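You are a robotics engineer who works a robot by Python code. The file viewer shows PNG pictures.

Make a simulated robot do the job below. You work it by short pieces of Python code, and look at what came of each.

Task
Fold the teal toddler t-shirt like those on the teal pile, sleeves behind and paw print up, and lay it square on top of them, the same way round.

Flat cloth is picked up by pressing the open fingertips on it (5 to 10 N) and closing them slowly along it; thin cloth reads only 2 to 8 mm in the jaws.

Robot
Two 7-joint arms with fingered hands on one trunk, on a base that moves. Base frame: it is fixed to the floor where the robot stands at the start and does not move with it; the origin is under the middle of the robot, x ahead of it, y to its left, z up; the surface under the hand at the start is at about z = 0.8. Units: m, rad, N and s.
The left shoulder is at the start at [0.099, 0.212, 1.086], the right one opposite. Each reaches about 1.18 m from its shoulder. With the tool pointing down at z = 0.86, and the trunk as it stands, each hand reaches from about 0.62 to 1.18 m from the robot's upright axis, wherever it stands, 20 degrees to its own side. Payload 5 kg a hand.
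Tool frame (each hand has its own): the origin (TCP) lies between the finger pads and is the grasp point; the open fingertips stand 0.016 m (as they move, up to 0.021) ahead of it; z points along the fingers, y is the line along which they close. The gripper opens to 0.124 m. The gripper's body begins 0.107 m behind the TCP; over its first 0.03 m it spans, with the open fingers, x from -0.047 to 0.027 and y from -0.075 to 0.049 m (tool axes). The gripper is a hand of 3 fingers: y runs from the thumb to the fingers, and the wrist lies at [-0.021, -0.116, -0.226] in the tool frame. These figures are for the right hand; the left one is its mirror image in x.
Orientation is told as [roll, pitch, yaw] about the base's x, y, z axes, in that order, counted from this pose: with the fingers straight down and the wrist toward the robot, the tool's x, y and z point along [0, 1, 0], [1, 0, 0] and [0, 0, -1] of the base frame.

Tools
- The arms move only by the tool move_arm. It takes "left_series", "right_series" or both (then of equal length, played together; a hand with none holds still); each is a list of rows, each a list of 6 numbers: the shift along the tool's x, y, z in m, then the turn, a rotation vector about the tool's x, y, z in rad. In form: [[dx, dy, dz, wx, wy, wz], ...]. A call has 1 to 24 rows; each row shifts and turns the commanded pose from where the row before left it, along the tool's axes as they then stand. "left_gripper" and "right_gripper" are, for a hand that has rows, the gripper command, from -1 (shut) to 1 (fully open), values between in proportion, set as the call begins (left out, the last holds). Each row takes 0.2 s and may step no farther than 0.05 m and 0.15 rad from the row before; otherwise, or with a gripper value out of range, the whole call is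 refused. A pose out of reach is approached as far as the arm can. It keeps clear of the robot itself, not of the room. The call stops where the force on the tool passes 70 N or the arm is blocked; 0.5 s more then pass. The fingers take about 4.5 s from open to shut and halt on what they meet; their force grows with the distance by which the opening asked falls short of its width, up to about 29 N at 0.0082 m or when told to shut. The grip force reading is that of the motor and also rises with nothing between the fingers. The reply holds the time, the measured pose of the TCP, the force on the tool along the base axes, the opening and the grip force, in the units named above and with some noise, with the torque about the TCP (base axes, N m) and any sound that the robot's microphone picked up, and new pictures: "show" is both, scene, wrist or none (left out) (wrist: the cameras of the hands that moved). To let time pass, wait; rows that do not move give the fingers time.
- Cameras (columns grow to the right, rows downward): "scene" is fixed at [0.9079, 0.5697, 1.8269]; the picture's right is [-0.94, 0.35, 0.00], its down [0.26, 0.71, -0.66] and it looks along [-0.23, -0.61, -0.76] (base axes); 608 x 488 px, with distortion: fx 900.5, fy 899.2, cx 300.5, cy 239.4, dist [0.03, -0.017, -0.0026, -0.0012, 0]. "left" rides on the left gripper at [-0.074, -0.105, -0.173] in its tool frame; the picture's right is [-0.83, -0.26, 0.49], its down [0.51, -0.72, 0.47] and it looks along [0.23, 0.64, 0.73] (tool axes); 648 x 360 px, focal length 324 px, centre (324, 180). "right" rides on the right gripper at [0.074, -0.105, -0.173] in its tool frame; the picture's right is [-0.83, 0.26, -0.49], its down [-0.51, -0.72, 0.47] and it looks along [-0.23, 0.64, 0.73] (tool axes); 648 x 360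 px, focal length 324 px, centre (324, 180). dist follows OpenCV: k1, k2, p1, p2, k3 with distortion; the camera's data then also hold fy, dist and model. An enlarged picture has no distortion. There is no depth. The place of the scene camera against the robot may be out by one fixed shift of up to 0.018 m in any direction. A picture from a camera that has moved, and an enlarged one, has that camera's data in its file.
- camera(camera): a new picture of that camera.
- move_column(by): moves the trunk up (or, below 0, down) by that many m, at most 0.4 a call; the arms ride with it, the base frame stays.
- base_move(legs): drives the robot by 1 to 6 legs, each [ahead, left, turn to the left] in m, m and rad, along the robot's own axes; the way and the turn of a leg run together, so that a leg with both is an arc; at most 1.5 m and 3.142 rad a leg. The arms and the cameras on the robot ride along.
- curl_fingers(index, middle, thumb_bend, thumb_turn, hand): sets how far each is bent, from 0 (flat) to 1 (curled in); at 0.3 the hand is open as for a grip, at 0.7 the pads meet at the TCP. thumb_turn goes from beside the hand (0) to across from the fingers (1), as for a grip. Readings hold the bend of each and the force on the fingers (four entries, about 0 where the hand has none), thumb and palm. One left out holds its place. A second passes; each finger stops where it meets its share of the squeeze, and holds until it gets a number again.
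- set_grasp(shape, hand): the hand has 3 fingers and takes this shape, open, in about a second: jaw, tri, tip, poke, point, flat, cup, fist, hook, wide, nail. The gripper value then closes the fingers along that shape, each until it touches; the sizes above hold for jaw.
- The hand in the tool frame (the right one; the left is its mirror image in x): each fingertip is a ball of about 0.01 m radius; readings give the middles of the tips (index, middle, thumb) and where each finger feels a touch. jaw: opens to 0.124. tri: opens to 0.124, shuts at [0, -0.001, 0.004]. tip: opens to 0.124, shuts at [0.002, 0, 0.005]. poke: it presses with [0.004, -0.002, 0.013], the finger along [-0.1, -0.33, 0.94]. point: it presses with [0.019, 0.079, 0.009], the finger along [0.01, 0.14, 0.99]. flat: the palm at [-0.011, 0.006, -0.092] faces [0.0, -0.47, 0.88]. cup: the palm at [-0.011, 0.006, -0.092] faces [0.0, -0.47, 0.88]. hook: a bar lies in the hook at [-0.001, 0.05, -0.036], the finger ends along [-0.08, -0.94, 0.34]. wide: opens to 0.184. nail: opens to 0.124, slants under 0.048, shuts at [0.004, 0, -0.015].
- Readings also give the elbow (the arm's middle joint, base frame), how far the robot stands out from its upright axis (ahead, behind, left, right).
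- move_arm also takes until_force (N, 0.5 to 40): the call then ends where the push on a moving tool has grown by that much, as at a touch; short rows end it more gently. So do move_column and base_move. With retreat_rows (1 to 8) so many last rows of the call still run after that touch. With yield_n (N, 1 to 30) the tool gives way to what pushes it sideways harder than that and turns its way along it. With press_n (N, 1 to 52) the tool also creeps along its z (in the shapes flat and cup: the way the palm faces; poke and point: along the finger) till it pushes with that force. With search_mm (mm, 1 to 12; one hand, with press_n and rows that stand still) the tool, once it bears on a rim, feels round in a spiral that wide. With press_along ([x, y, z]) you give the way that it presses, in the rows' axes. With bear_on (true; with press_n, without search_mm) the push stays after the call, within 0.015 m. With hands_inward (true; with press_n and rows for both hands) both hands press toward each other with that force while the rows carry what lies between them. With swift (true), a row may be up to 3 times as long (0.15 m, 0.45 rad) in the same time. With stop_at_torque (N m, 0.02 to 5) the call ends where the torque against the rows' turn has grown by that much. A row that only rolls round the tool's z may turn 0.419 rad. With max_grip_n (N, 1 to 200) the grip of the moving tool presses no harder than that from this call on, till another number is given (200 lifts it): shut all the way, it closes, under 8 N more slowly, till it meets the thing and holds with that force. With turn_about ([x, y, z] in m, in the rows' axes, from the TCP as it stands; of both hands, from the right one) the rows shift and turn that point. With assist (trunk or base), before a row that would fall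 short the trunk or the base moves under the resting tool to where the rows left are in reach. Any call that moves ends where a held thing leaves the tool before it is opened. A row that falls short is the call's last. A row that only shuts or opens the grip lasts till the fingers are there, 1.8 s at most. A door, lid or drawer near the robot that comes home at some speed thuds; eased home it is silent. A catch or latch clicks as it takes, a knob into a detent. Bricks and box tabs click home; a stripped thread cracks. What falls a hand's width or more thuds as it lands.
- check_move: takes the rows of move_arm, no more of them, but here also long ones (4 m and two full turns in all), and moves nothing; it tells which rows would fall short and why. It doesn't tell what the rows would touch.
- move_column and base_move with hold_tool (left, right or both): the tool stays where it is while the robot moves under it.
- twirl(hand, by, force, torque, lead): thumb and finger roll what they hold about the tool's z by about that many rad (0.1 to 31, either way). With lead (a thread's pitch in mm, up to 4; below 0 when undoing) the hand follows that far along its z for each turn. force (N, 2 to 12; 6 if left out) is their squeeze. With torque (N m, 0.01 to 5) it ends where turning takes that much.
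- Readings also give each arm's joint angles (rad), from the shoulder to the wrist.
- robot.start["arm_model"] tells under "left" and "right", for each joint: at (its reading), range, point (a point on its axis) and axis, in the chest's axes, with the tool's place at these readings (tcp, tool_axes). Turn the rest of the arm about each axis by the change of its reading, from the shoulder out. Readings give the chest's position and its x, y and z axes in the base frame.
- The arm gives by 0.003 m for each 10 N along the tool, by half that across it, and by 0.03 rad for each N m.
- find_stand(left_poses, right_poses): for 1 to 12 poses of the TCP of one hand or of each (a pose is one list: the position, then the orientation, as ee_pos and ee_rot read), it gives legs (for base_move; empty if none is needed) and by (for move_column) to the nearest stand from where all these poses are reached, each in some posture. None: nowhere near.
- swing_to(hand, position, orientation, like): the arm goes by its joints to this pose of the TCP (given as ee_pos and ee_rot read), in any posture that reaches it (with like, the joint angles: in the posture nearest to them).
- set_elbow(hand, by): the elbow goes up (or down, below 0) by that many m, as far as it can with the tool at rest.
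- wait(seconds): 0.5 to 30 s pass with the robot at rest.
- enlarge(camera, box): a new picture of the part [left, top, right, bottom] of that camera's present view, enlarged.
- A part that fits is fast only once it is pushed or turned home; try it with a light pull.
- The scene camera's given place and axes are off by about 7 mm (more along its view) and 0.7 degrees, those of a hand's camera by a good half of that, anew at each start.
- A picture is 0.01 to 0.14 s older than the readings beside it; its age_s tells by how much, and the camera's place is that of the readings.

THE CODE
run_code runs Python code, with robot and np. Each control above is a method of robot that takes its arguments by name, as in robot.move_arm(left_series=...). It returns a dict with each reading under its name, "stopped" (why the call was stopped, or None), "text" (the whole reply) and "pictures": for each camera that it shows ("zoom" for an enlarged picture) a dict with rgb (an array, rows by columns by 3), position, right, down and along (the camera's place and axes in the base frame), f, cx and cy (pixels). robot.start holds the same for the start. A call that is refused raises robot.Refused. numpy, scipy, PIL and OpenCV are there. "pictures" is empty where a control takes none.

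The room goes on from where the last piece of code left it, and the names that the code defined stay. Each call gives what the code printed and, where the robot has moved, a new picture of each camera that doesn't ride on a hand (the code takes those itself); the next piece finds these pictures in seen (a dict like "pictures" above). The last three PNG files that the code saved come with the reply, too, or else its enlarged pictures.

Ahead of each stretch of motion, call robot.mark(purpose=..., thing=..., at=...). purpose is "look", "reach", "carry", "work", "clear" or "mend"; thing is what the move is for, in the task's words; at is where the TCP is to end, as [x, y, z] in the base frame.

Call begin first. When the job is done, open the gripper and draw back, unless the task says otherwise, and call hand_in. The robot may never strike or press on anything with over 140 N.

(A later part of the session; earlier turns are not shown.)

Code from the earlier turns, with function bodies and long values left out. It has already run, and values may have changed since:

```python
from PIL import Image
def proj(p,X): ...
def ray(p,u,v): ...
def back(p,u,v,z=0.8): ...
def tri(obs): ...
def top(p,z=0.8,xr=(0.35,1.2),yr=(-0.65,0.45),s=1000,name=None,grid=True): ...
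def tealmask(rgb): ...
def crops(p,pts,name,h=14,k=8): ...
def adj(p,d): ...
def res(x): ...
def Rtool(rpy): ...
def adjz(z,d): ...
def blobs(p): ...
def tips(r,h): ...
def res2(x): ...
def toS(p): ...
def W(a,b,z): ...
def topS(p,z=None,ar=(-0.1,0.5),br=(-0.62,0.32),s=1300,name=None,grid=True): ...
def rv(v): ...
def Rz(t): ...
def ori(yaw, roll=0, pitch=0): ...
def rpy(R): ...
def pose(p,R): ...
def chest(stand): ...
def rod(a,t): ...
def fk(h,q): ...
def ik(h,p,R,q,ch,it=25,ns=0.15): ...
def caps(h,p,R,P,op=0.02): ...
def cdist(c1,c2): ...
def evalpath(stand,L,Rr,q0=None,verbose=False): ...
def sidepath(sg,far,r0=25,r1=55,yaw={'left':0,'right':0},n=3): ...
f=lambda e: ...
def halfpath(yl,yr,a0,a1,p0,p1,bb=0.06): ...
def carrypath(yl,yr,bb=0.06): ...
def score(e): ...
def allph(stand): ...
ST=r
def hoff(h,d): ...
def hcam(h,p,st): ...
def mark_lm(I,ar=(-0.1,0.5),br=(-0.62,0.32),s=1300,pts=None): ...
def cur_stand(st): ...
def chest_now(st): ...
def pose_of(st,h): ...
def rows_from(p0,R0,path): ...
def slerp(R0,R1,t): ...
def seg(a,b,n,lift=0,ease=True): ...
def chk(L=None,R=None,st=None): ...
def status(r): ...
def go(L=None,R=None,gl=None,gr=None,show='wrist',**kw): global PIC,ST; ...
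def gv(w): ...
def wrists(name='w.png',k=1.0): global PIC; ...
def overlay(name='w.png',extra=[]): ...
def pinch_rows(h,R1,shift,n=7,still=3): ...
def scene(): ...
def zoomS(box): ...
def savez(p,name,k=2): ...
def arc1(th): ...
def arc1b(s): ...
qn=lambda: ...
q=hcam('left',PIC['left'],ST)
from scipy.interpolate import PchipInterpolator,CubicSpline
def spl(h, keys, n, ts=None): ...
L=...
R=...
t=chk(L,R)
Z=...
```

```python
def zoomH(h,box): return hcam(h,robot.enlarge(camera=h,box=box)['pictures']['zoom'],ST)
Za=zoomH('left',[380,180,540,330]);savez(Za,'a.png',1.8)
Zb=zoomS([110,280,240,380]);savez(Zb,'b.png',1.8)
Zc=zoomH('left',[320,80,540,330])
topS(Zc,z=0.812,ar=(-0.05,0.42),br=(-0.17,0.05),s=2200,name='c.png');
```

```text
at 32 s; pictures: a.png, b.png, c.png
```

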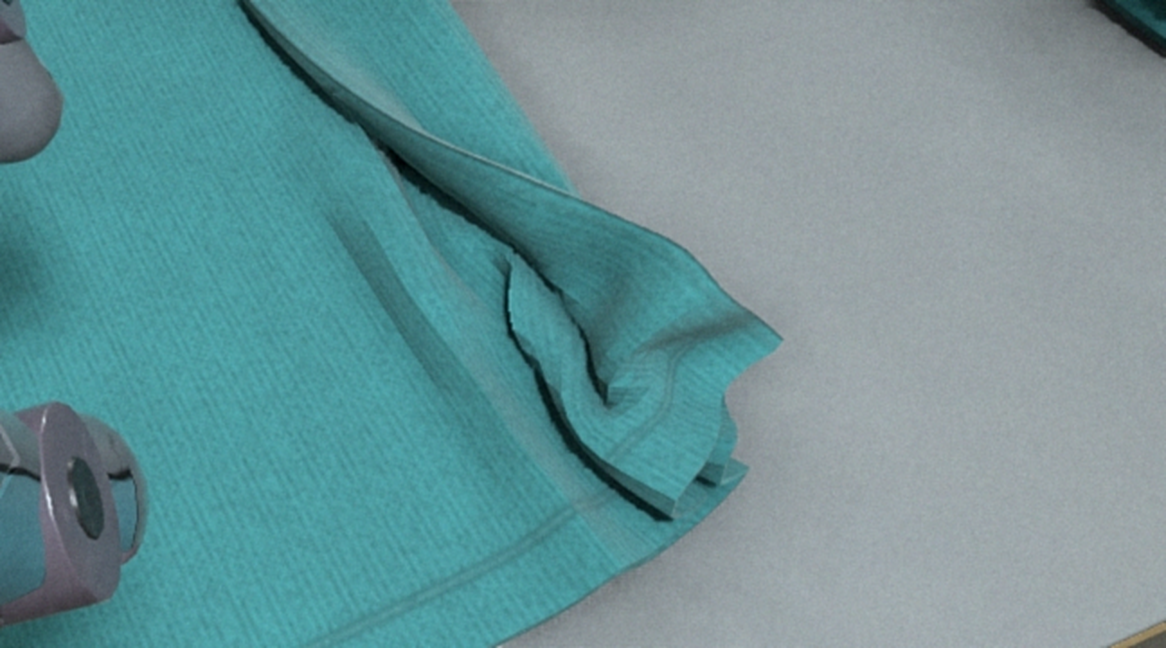

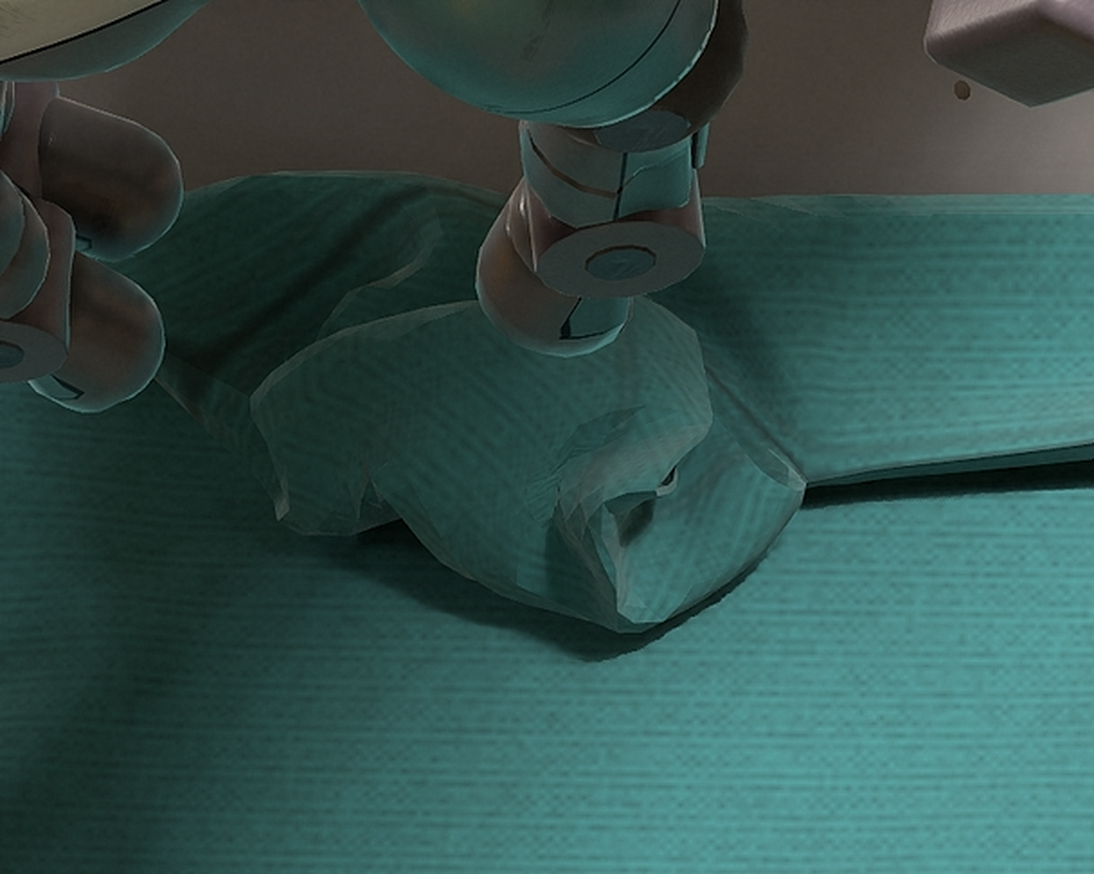

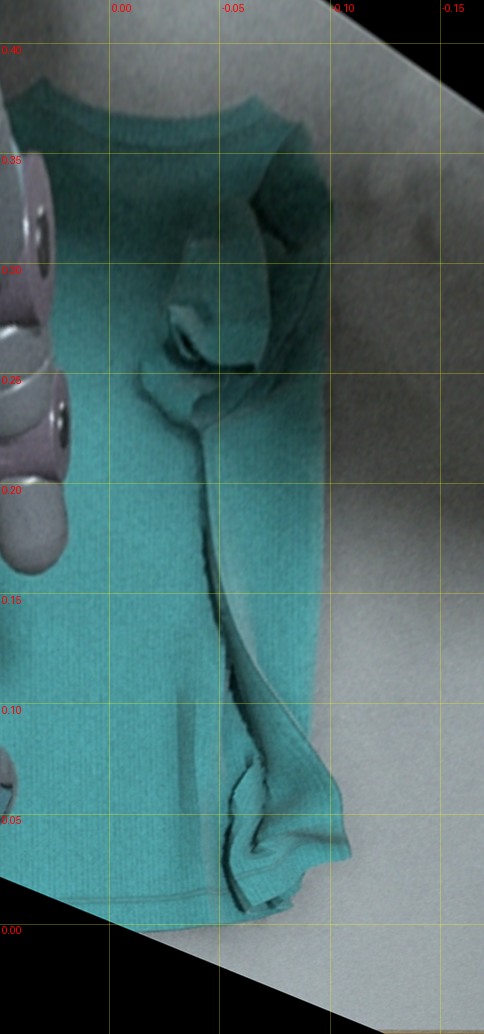

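```python
PREV={'left':hcam('left',robot.camera(camera='left')['pictures']['left'],ST),'hem':Za,'slv':Zb}
robot.mark(purpose='mend',thing='teal toddler t-shirt (stroke hem corner and sleeve flat)',at=W(0.05,-0.135,0.84).tolist())
L=seg(pose_of(ST,'left'),(W(0.052,-0.137,0.842),ori(-5,0,-1)),9,lift=0.025)
R=seg(pose_of(ST,'right'),(W(0.272,-0.095,0.868),ori(0,0,-1)),9,lift=0.01)
t=chk(L,R);print(t)
if t.startswith('every'):
    r=go(L,R,gv(0.024),gv(0.024))
    print(r['left_fingertips'],r['right_fingertips'])
    wrists()
    Zh=zoomH('left',[250,150,450,340]);savez(Zh,'a.png',1.6)
    Zs=zoomH('right',[150,170,370,350]);savez(Zs,'b.png',1.6)
```

```text
every row is in reach
left fingertips at the last pose, as now bent (base frame): [[0.638, -0.158, 0.836], [0.648, -0.135, 0.837], [0.584, -0.124, 0.836]]
right fingertips at the last pose, as now bent (base frame): [[0.865, -0.172, 0.863], [0.856, -0.194, 0.863], [0.803, -0.159, 0.864]]
t 34.9 stopped None
  left S [ 0.0526 -0.1358] z 0.8412 F [-0.1, -0.1, 0.2] w 0.0248 g 0.1 ff [0.0, 0.0, 0.0, 0.0, 0.0, 0.0] q [1.93, 0.54, -1.34, 2.19, 0.77, -1.7, 1.39]
  right S [ 0.2717 -0.0949] z 0.8674 F [0.1, -0.1, 0.2] w 0.023 g 0.0 ff [0.1, 0.1, 0.0, 0.0, 0.0, 0.0] q [2.09, 0.48, -1.4, 1.64, -2.27, 1.43, -1.98]
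[[-0.0088, 0.0215, 0.005], [0.0161, 0.0207, 0.0045], [-0.0001, -0.0227, 0.0032]] [[0.0076, 0.0212, 0.0057], [-0.016, 0.0227, 0.0035], [0.0001, -0.0231, 0.0039]]
at 35 s; pictures: scene, w.png, a.png, b.png
```

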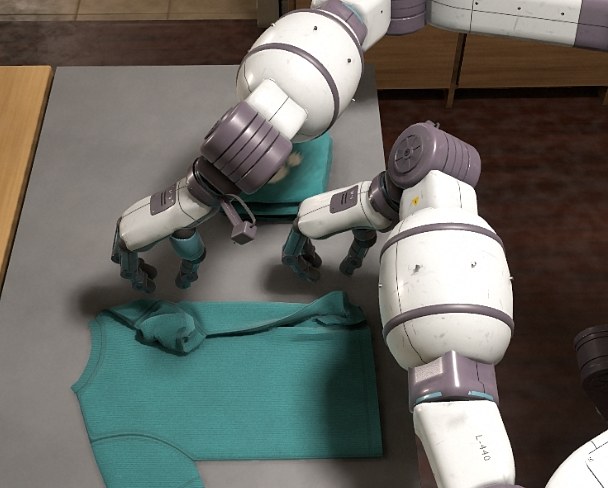

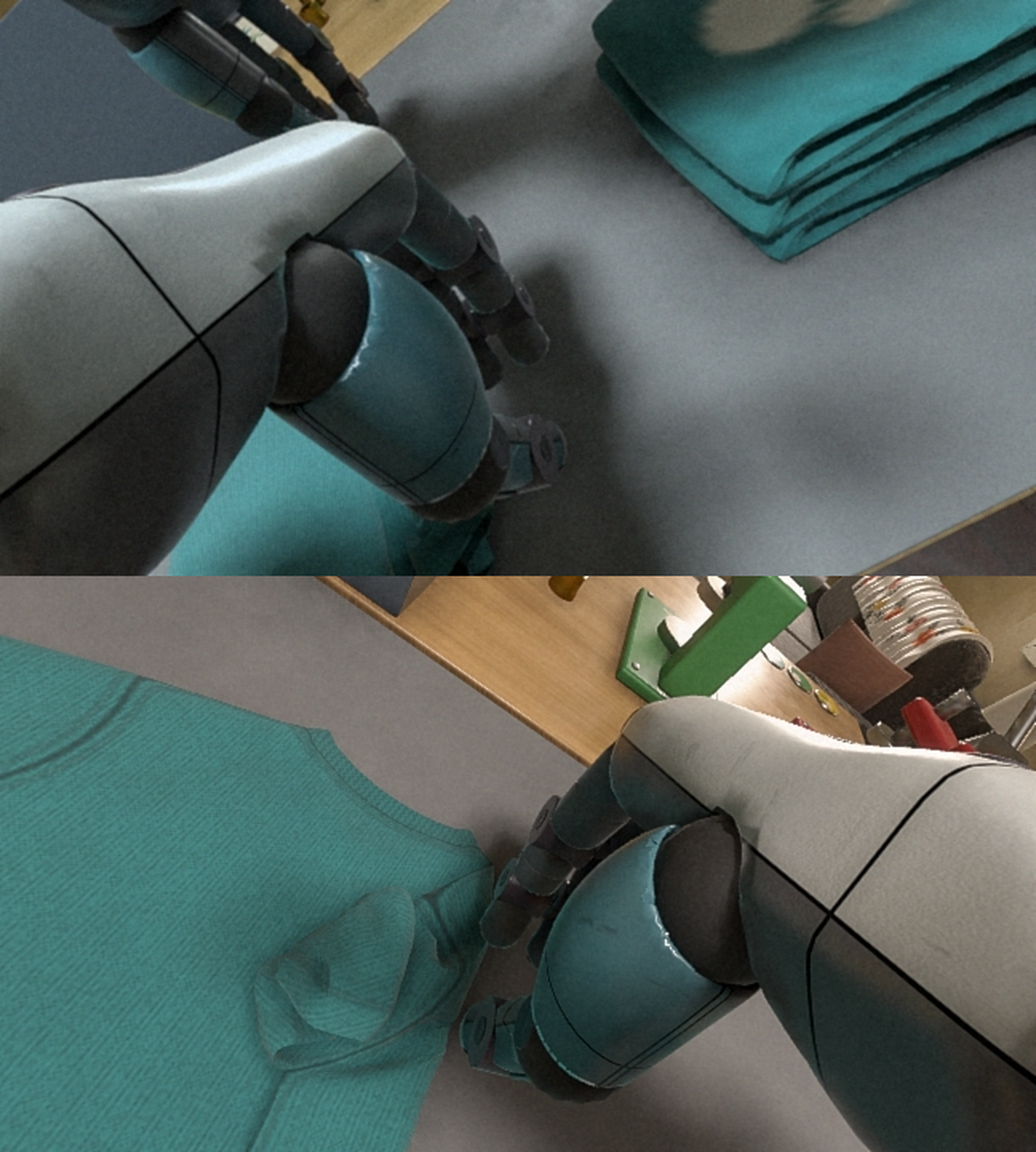

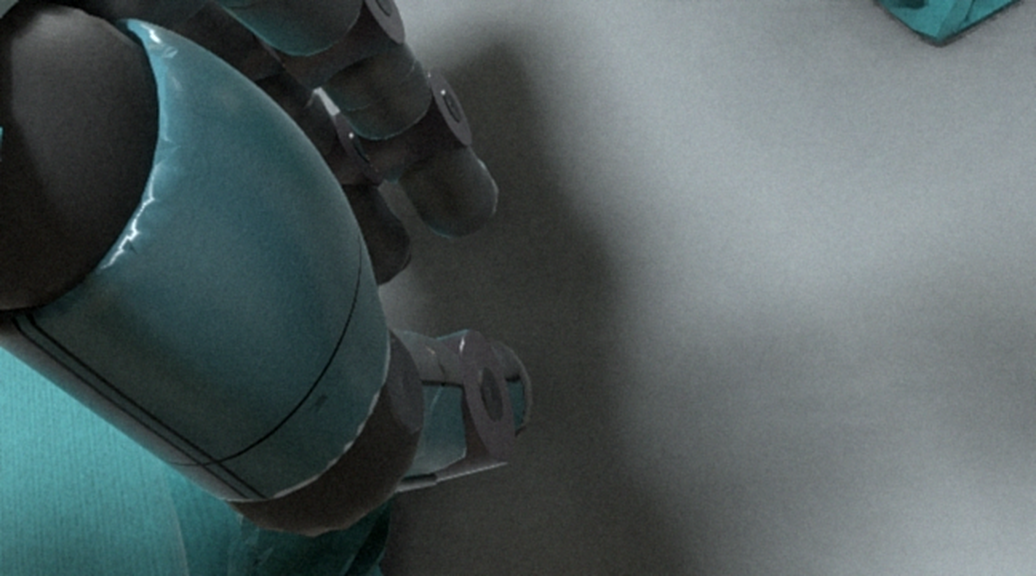

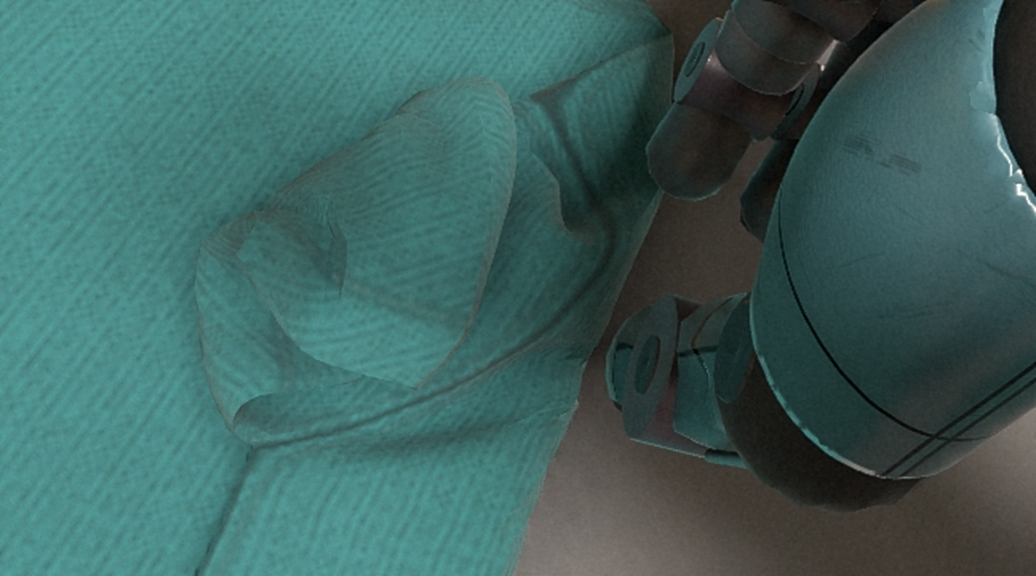

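```python
Z4=zoomS([110,280,240,380]);Z5=zoomS([270,270,400,370]);savez(Z4,'a.png',1.8);savez(Z5,'b.png',1.8)
for nm,obs in dict(tip=[(Zs,418/1.6,386/1.6),(Z4,695/1.8,335/1.8)],pit=[(Zs,250/1.6,450/1.6),(Z4,805/1.8,485/1.8)],top=[(Zs,480/1.6,80/1.6),(Z4,258/1.8,400/1.8)]).items():
    X,e=tri(obs);print(nm,toS(X).round(3),X[2].round(3),e)
```

```text
tip [ 0.233 -0.056] 0.838 [[-1.9, 1.9], [-2.5, -1.2]]
pit [ 0.216 -0.036] 0.825 [[-0.4, 0.5], [-0.7, -0.2]]
top [ 0.298 -0.04 ] 0.843 [[3.1, -1.7], [2.9, 3.0]]
at 35 s; pictures: a.png, b.png
```

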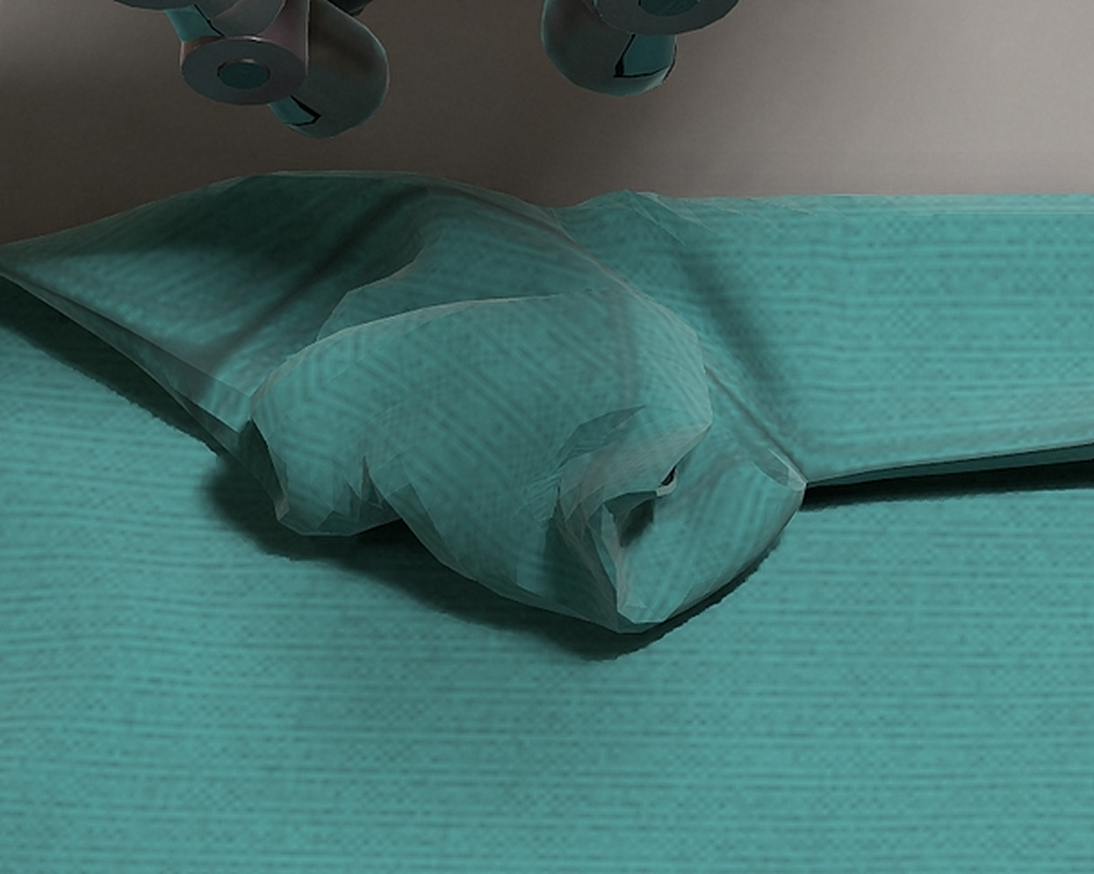

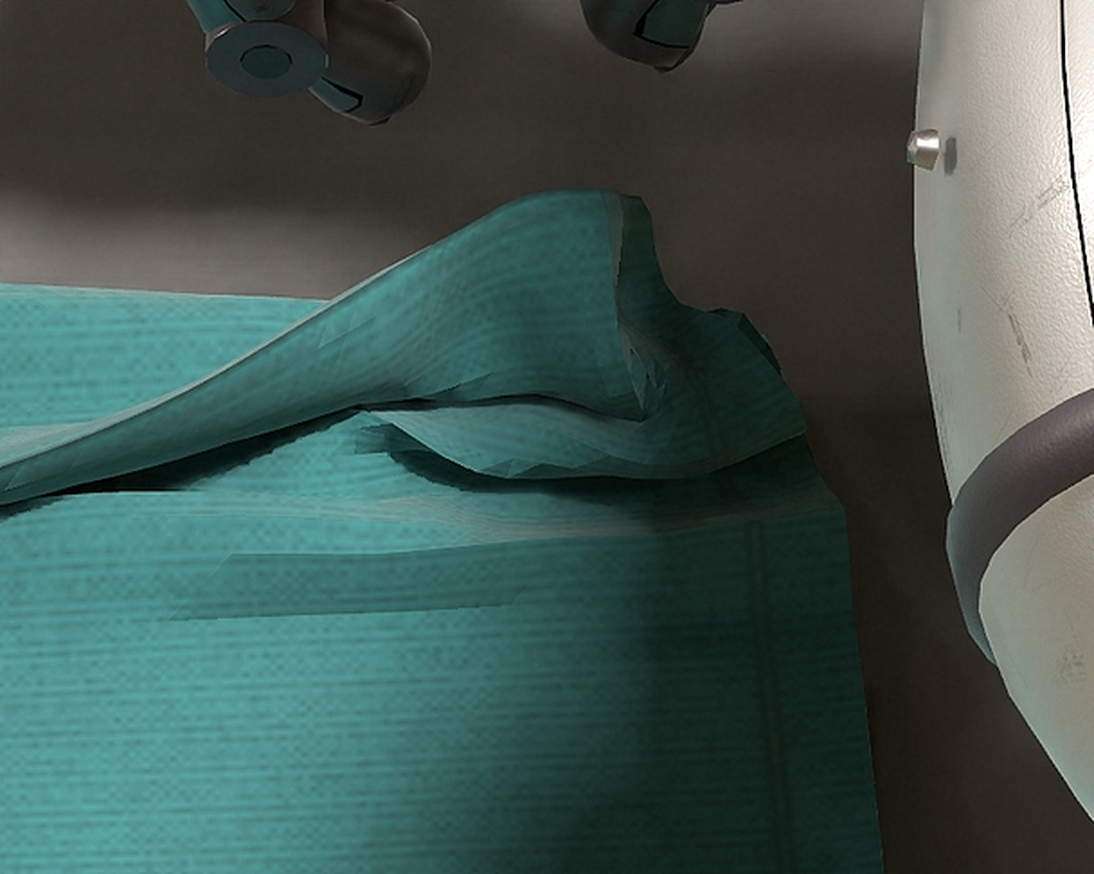

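```python
def T(nm,obs):
    X,e=tri(obs);print(nm,toS(X).round(3),X[2].round(3),e);return X
T('corner',[(Za,782/1.8,340/1.8),(Z5,640/1.8,197/1.8)])
T('crest-hem',[(Za,675/1.8,503/1.8),(Z5,805/1.8,433/1.8)])
T('fold-hem',[(Za,747/1.8,467/1.8),(Z5,780/1.8,372/1.8)])
T('crest-in',[(Za,512/1.8,255/1.8),(Z5,365/1.8,412/1.8)])
T('valley',[(Za,607/1.8,400/1.8),(Z5,642/1.8,418/1.8)])
T('slvfold',[(Zs,672/1.6,35/1.6),(Z4,0/1.8,265/1.8)])
T('slvfold2',[(Zs,577/1.6,405/1.6),(Z4,628/1.8,190/1.8)]);
```

```text
corner [ 0.026 -0.102] 0.828 [[1.1, -2.4], [1.5, 3.1]]
crest-hem [ 0.003 -0.058] 0.827 [[-0.8, 2.9], [-2.7, -3.1]]
fold-hem [ 0.006 -0.08 ] 0.815 [[-2.1, 5.9], [-5.1, -6.9]]
crest-in [ 0.071 -0.064] 0.822 [[1.1, -2.7], [2.1, 3.8]]
valley [ 0.028 -0.059] 0.828 [[-0.0, -0.2], [-0.1, 0.0]]
slvfold [ 0.346 -0.079] 0.83 [[-3.4, 1.1], [-2.9, -4.6]]
slvfold2 [ 0.246 -0.089] 0.832 [[-0.4, 0.4], [-0.7, -0.4]]
at 35 s; pictures: none, as the robot has not moved
```

```python
L=spl('left',[(0.0526,-0.136,0.841,-5,0,-1),(0.052,-0.124,0.830,-5,0,-1),(0.05,-0.085,0.830,-5,0,-1),(0.046,-0.05,0.827,-5,0,-1)],11,ts=[0,2,6.5,11])
R=spl('right',[(0.272,-0.095,0.867,0,0,-1),(0.268,-0.081,0.843,0,0,-1),(0.268,-0.052,0.836,0,0,-1),(0.27,-0.012,0.832,0,0,-1)],11,ts=[0,3,6.5,11])
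r=go(L,R)
wrists()
savez(zoomS([50,240,420,470]),'a.png')
```

```text
t 37.5 stopped None
  left S [ 0.0461 -0.0497] z 0.8265 F [-0.1, -0.3, 0.7] w 0.0248 g 0.2 ff [0.0, 0.1, 0.0, 0.0, 0.0, 0.1] q [1.89, 0.75, -1.31, 2.28, 0.77, -1.6, 1.31]
  right S [ 0.2701 -0.0115] z 0.8321 F [-0.3, -0.1, 0.7] w 0.0232 g 0.1 ff [0.0, 0.0, 0.1, 0.0, 0.0, 0.0] q [2.06, 0.33, -1.44, 1.55, -2.33, 1.42, -1.9]
at 38 s; pictures: scene, w.png, a.png
```

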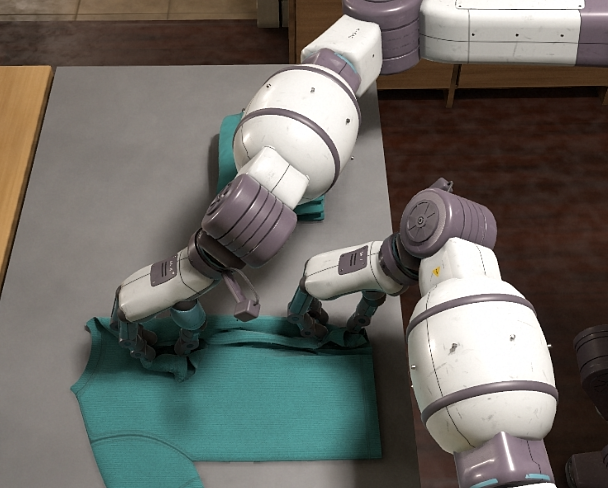

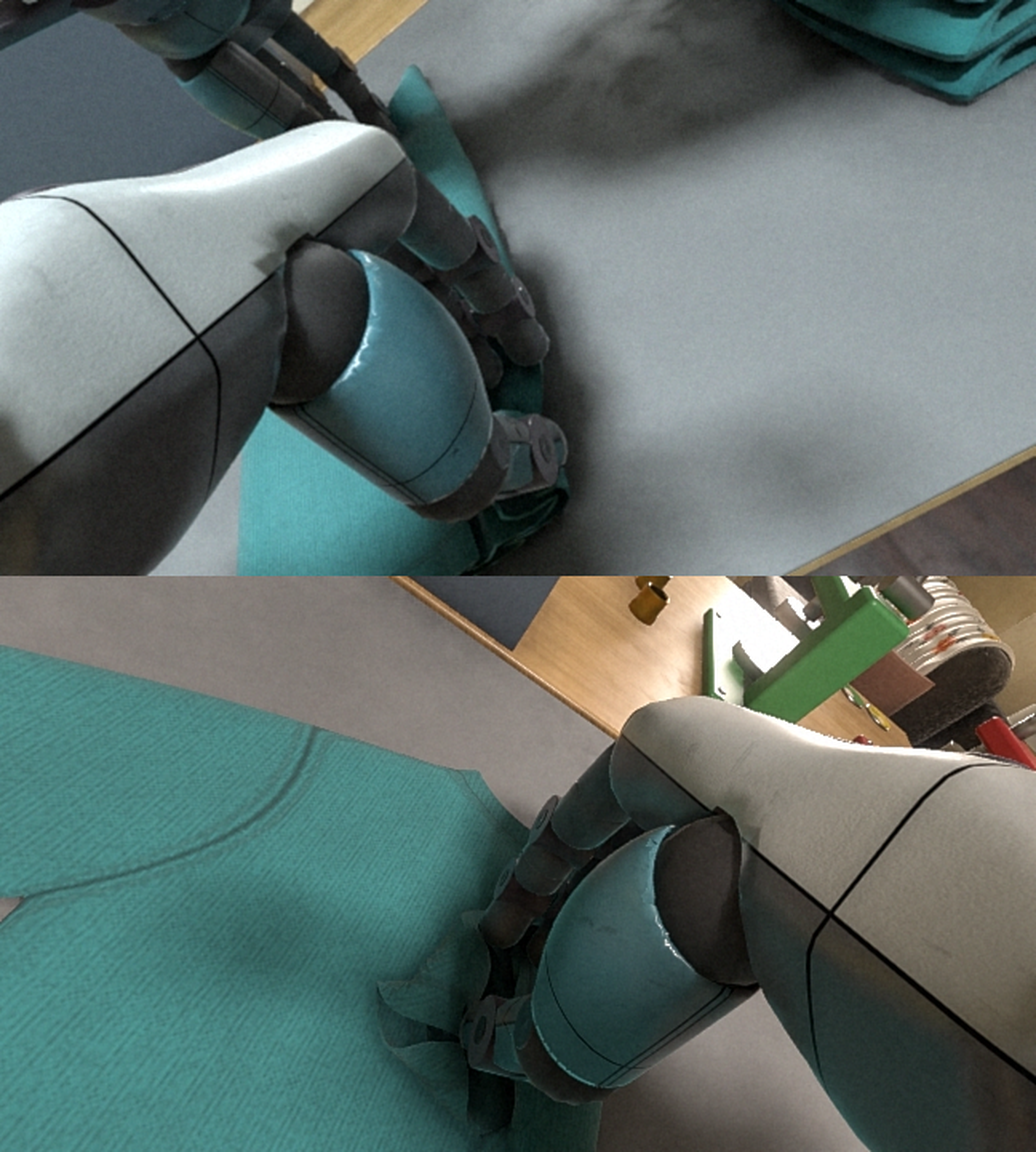

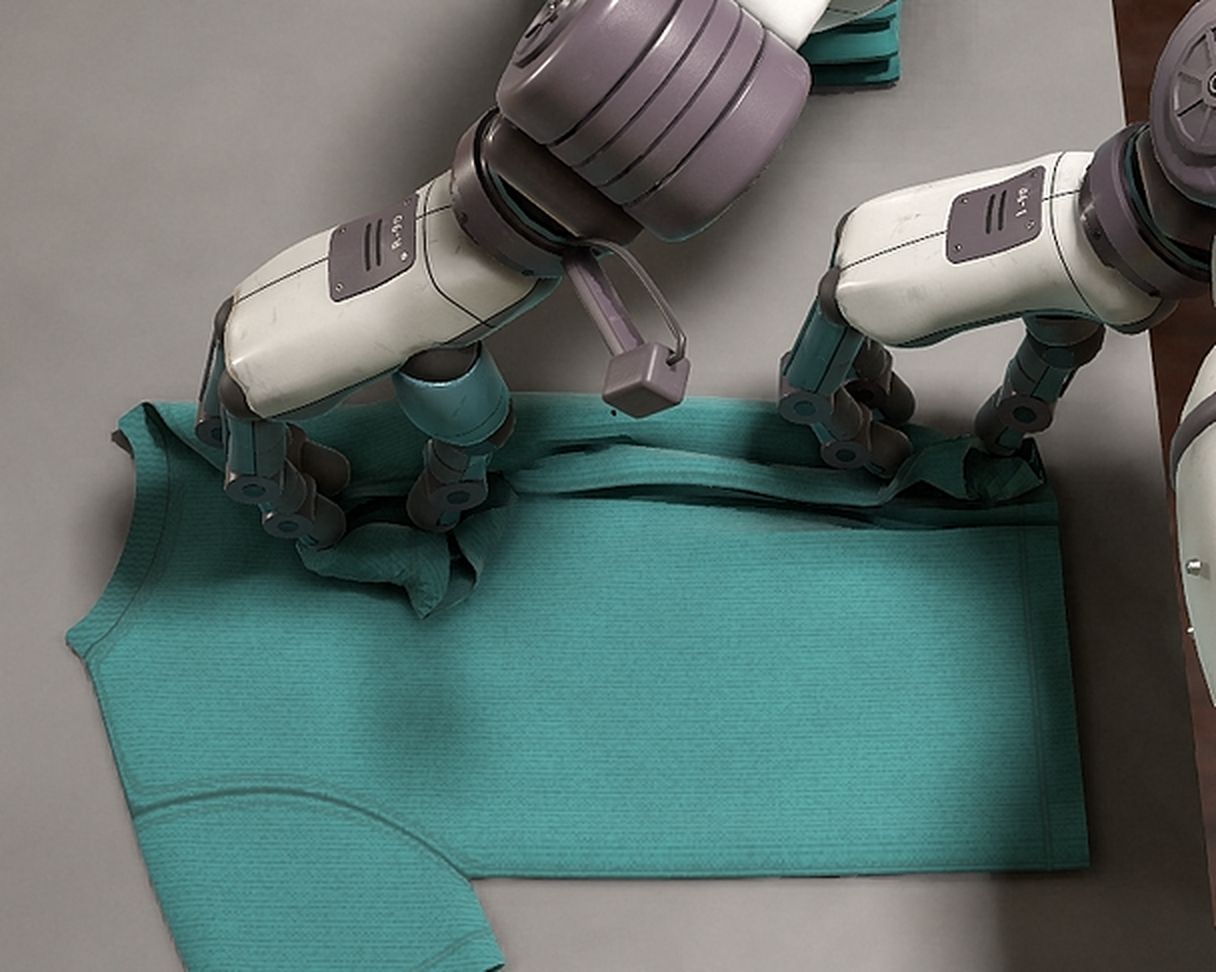

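```python
Z=zoomS([50,240,420,470])
topS(Z,z=0.815,ar=(-0.05,0.45),br=(-0.2,0.2),s=2000,name='a.png')
savez(zoomS([280,280,400,380]),'b.png',1.8)
savez(zoomS([80,290,240,400]),'c.png',1.8)
```

```text
at 38 s; pictures: a.png, b.png, c.png
```

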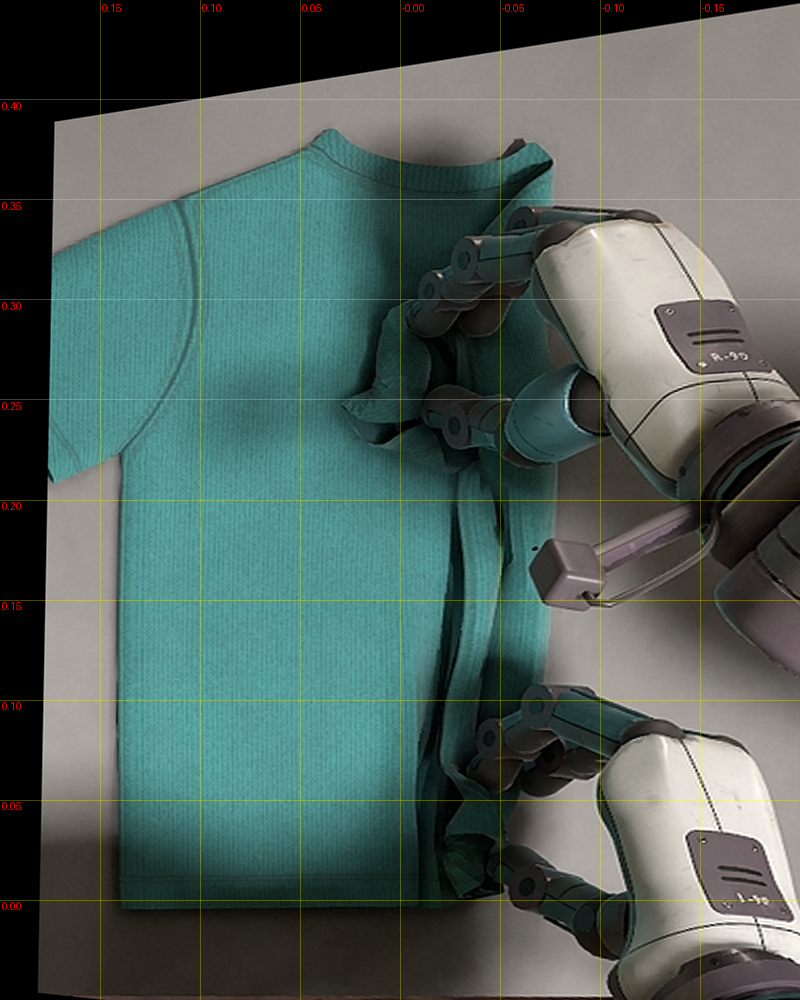

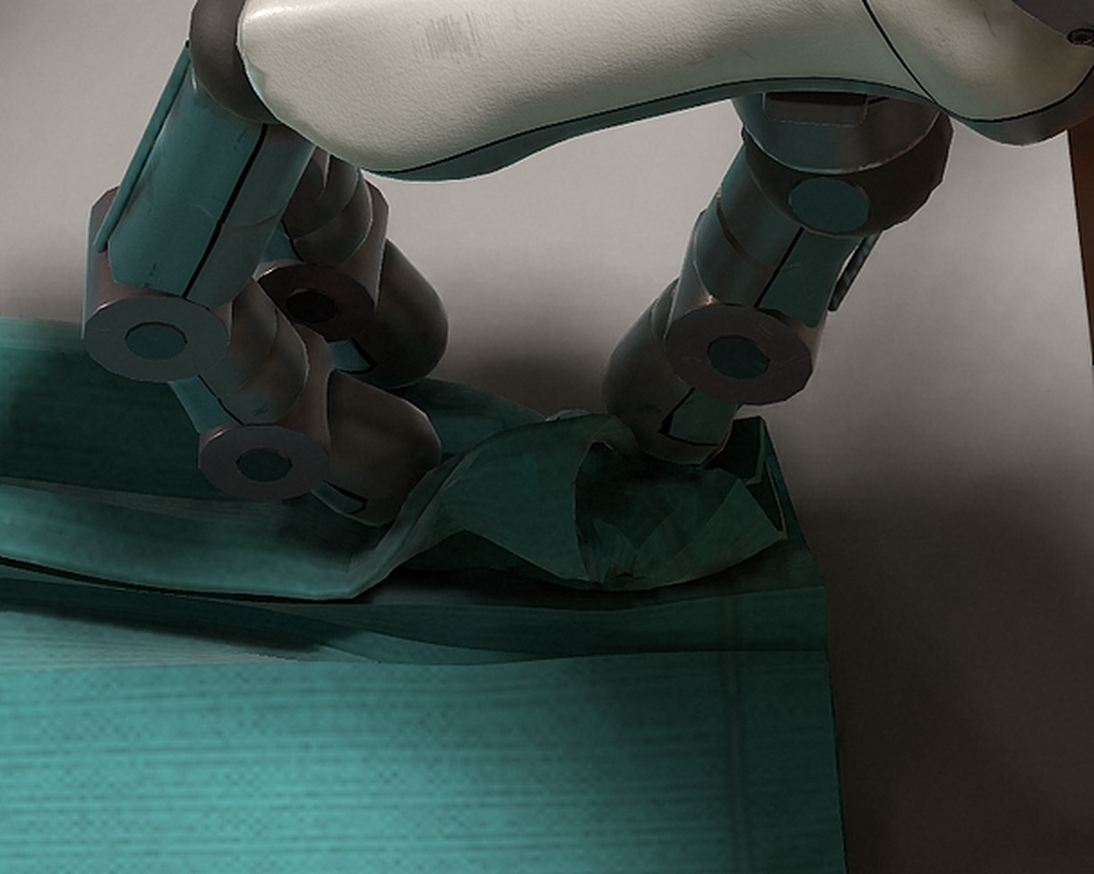

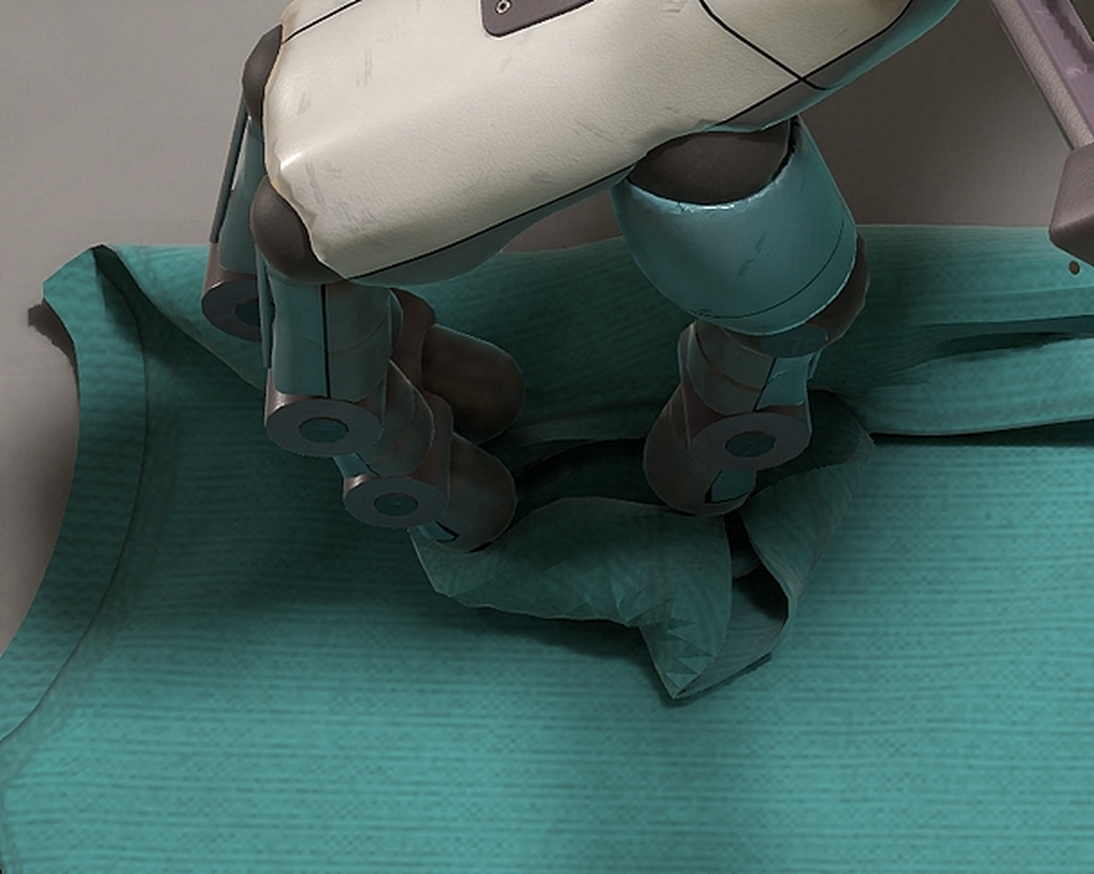

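```python
def bright(p,name,k=1.8,g=0.55):
    im=(255*(p['rgb']/255.)**g).clip(0,255).astype(np.uint8)
    Image.fromarray(im).resize((int(im.shape[1]*k),int(im.shape[0]*k)),Image.LANCZOS).save(name)
Zh=zoomH('left',[270,200,400,360]);bright(Zh,'a.png')
Zs=zoomH('right',[200,180,350,360]);bright(Zs,'b.png')
Z5=zoomS([300,305,385,365]);bright(Z5,'c.png')
```

```text
at 38 s; pictures: a.png, b.png, c.png
```

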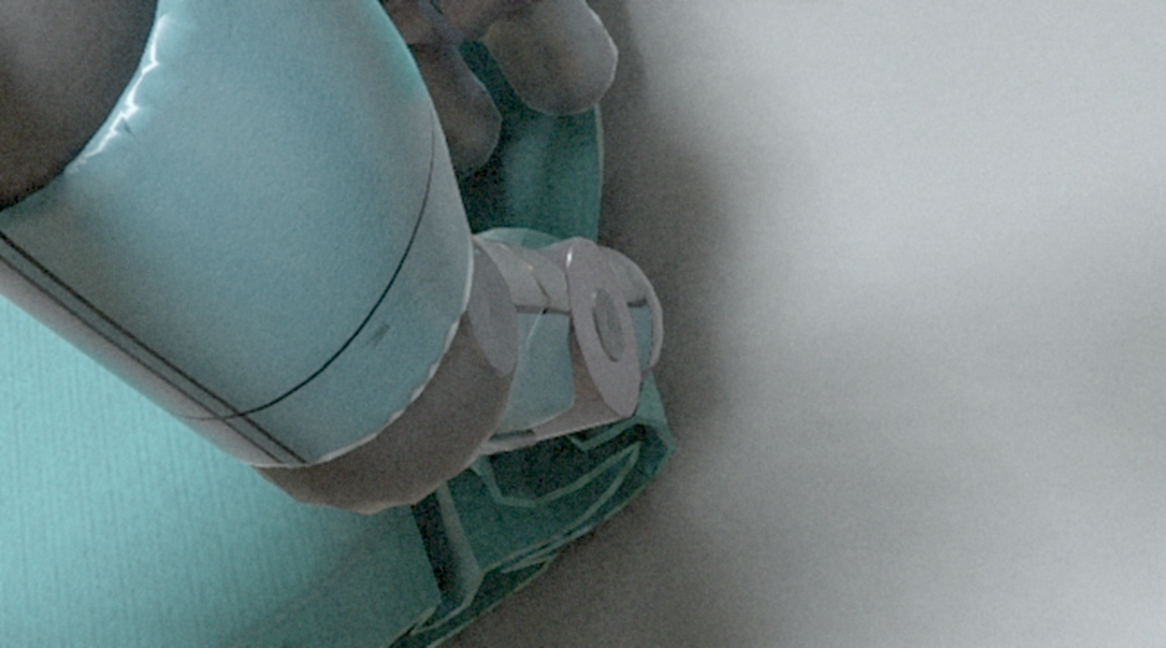

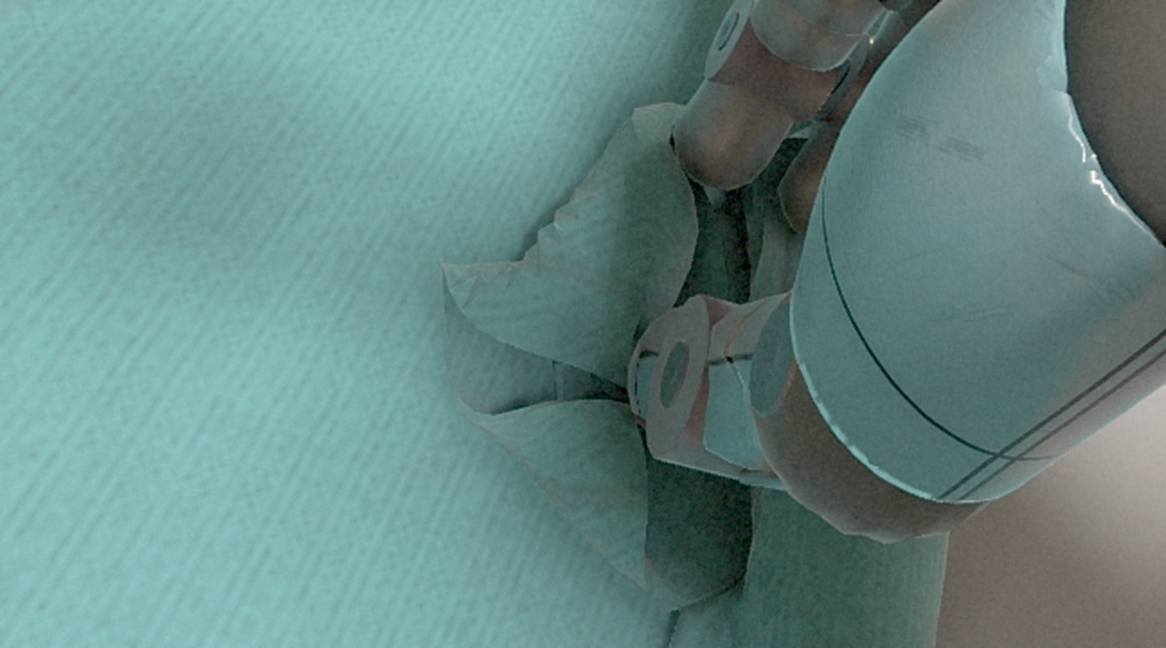

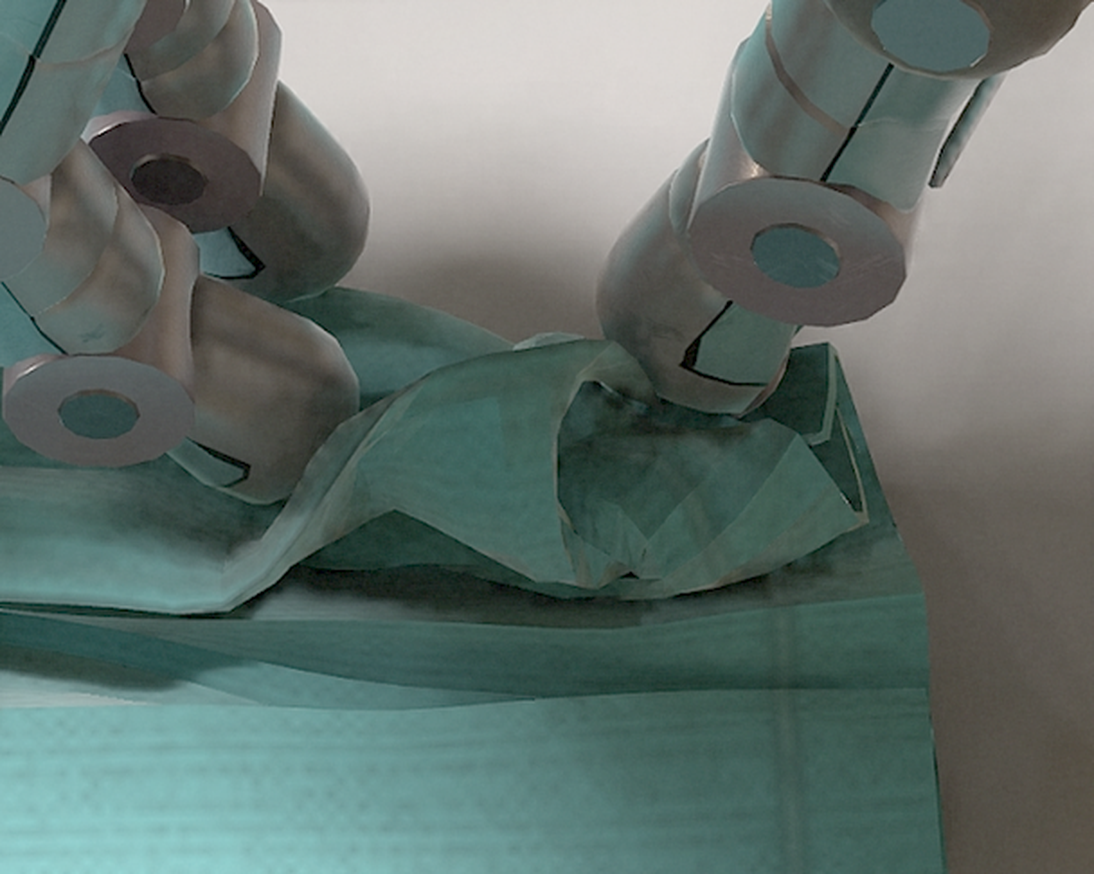

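```python
robot.mark(purpose='mend',thing='teal toddler t-shirt (regrip hem corner and sleeve tip)',at=W(0.045,-0.055,0.86).tolist())
L=seg(pose_of(ST,'left'),(W(0.046,-0.075,0.868),ori(-5,0,-1)),4,lift=0.008)
R=seg(pose_of(ST,'right'),(W(0.27,-0.03,0.878),ori(0,0,-1)),4,lift=0.008)
r=go(L,R,show=None)
Zh=zoomH('left',[270,180,450,360]);bright(Zh,'a.png',1.6)
Zs=zoomH('right',[170,170,350,360]);bright(Zs,'b.png',1.6)
Z5=zoomS([100,280,400,400]);bright(Z5,'c.png',2.2)
```

```text
t 39.3 stopped None
  left S [ 0.0466 -0.0749] z 0.868 F [0.1, 0.0, 0.0] w 0.0248 g 0.0 ff [0.0, 0.0, 0.0, 0.0, 0.0, 0.0] q [1.95, 0.69, -1.28, 2.27, 0.84, -1.67, 1.33]
  right S [ 0.2693 -0.0293] z 0.8783 F [0.0, 0.0, 0.1] w 0.0232 g 0.1 ff [0.1, 0.1, 0.0, 0.0, 0.0, 0.1] q [2.11, 0.36, -1.41, 1.58, -2.28, 1.46, -1.94]
at 39 s; pictures: scene, a.png, b.png, c.png
```

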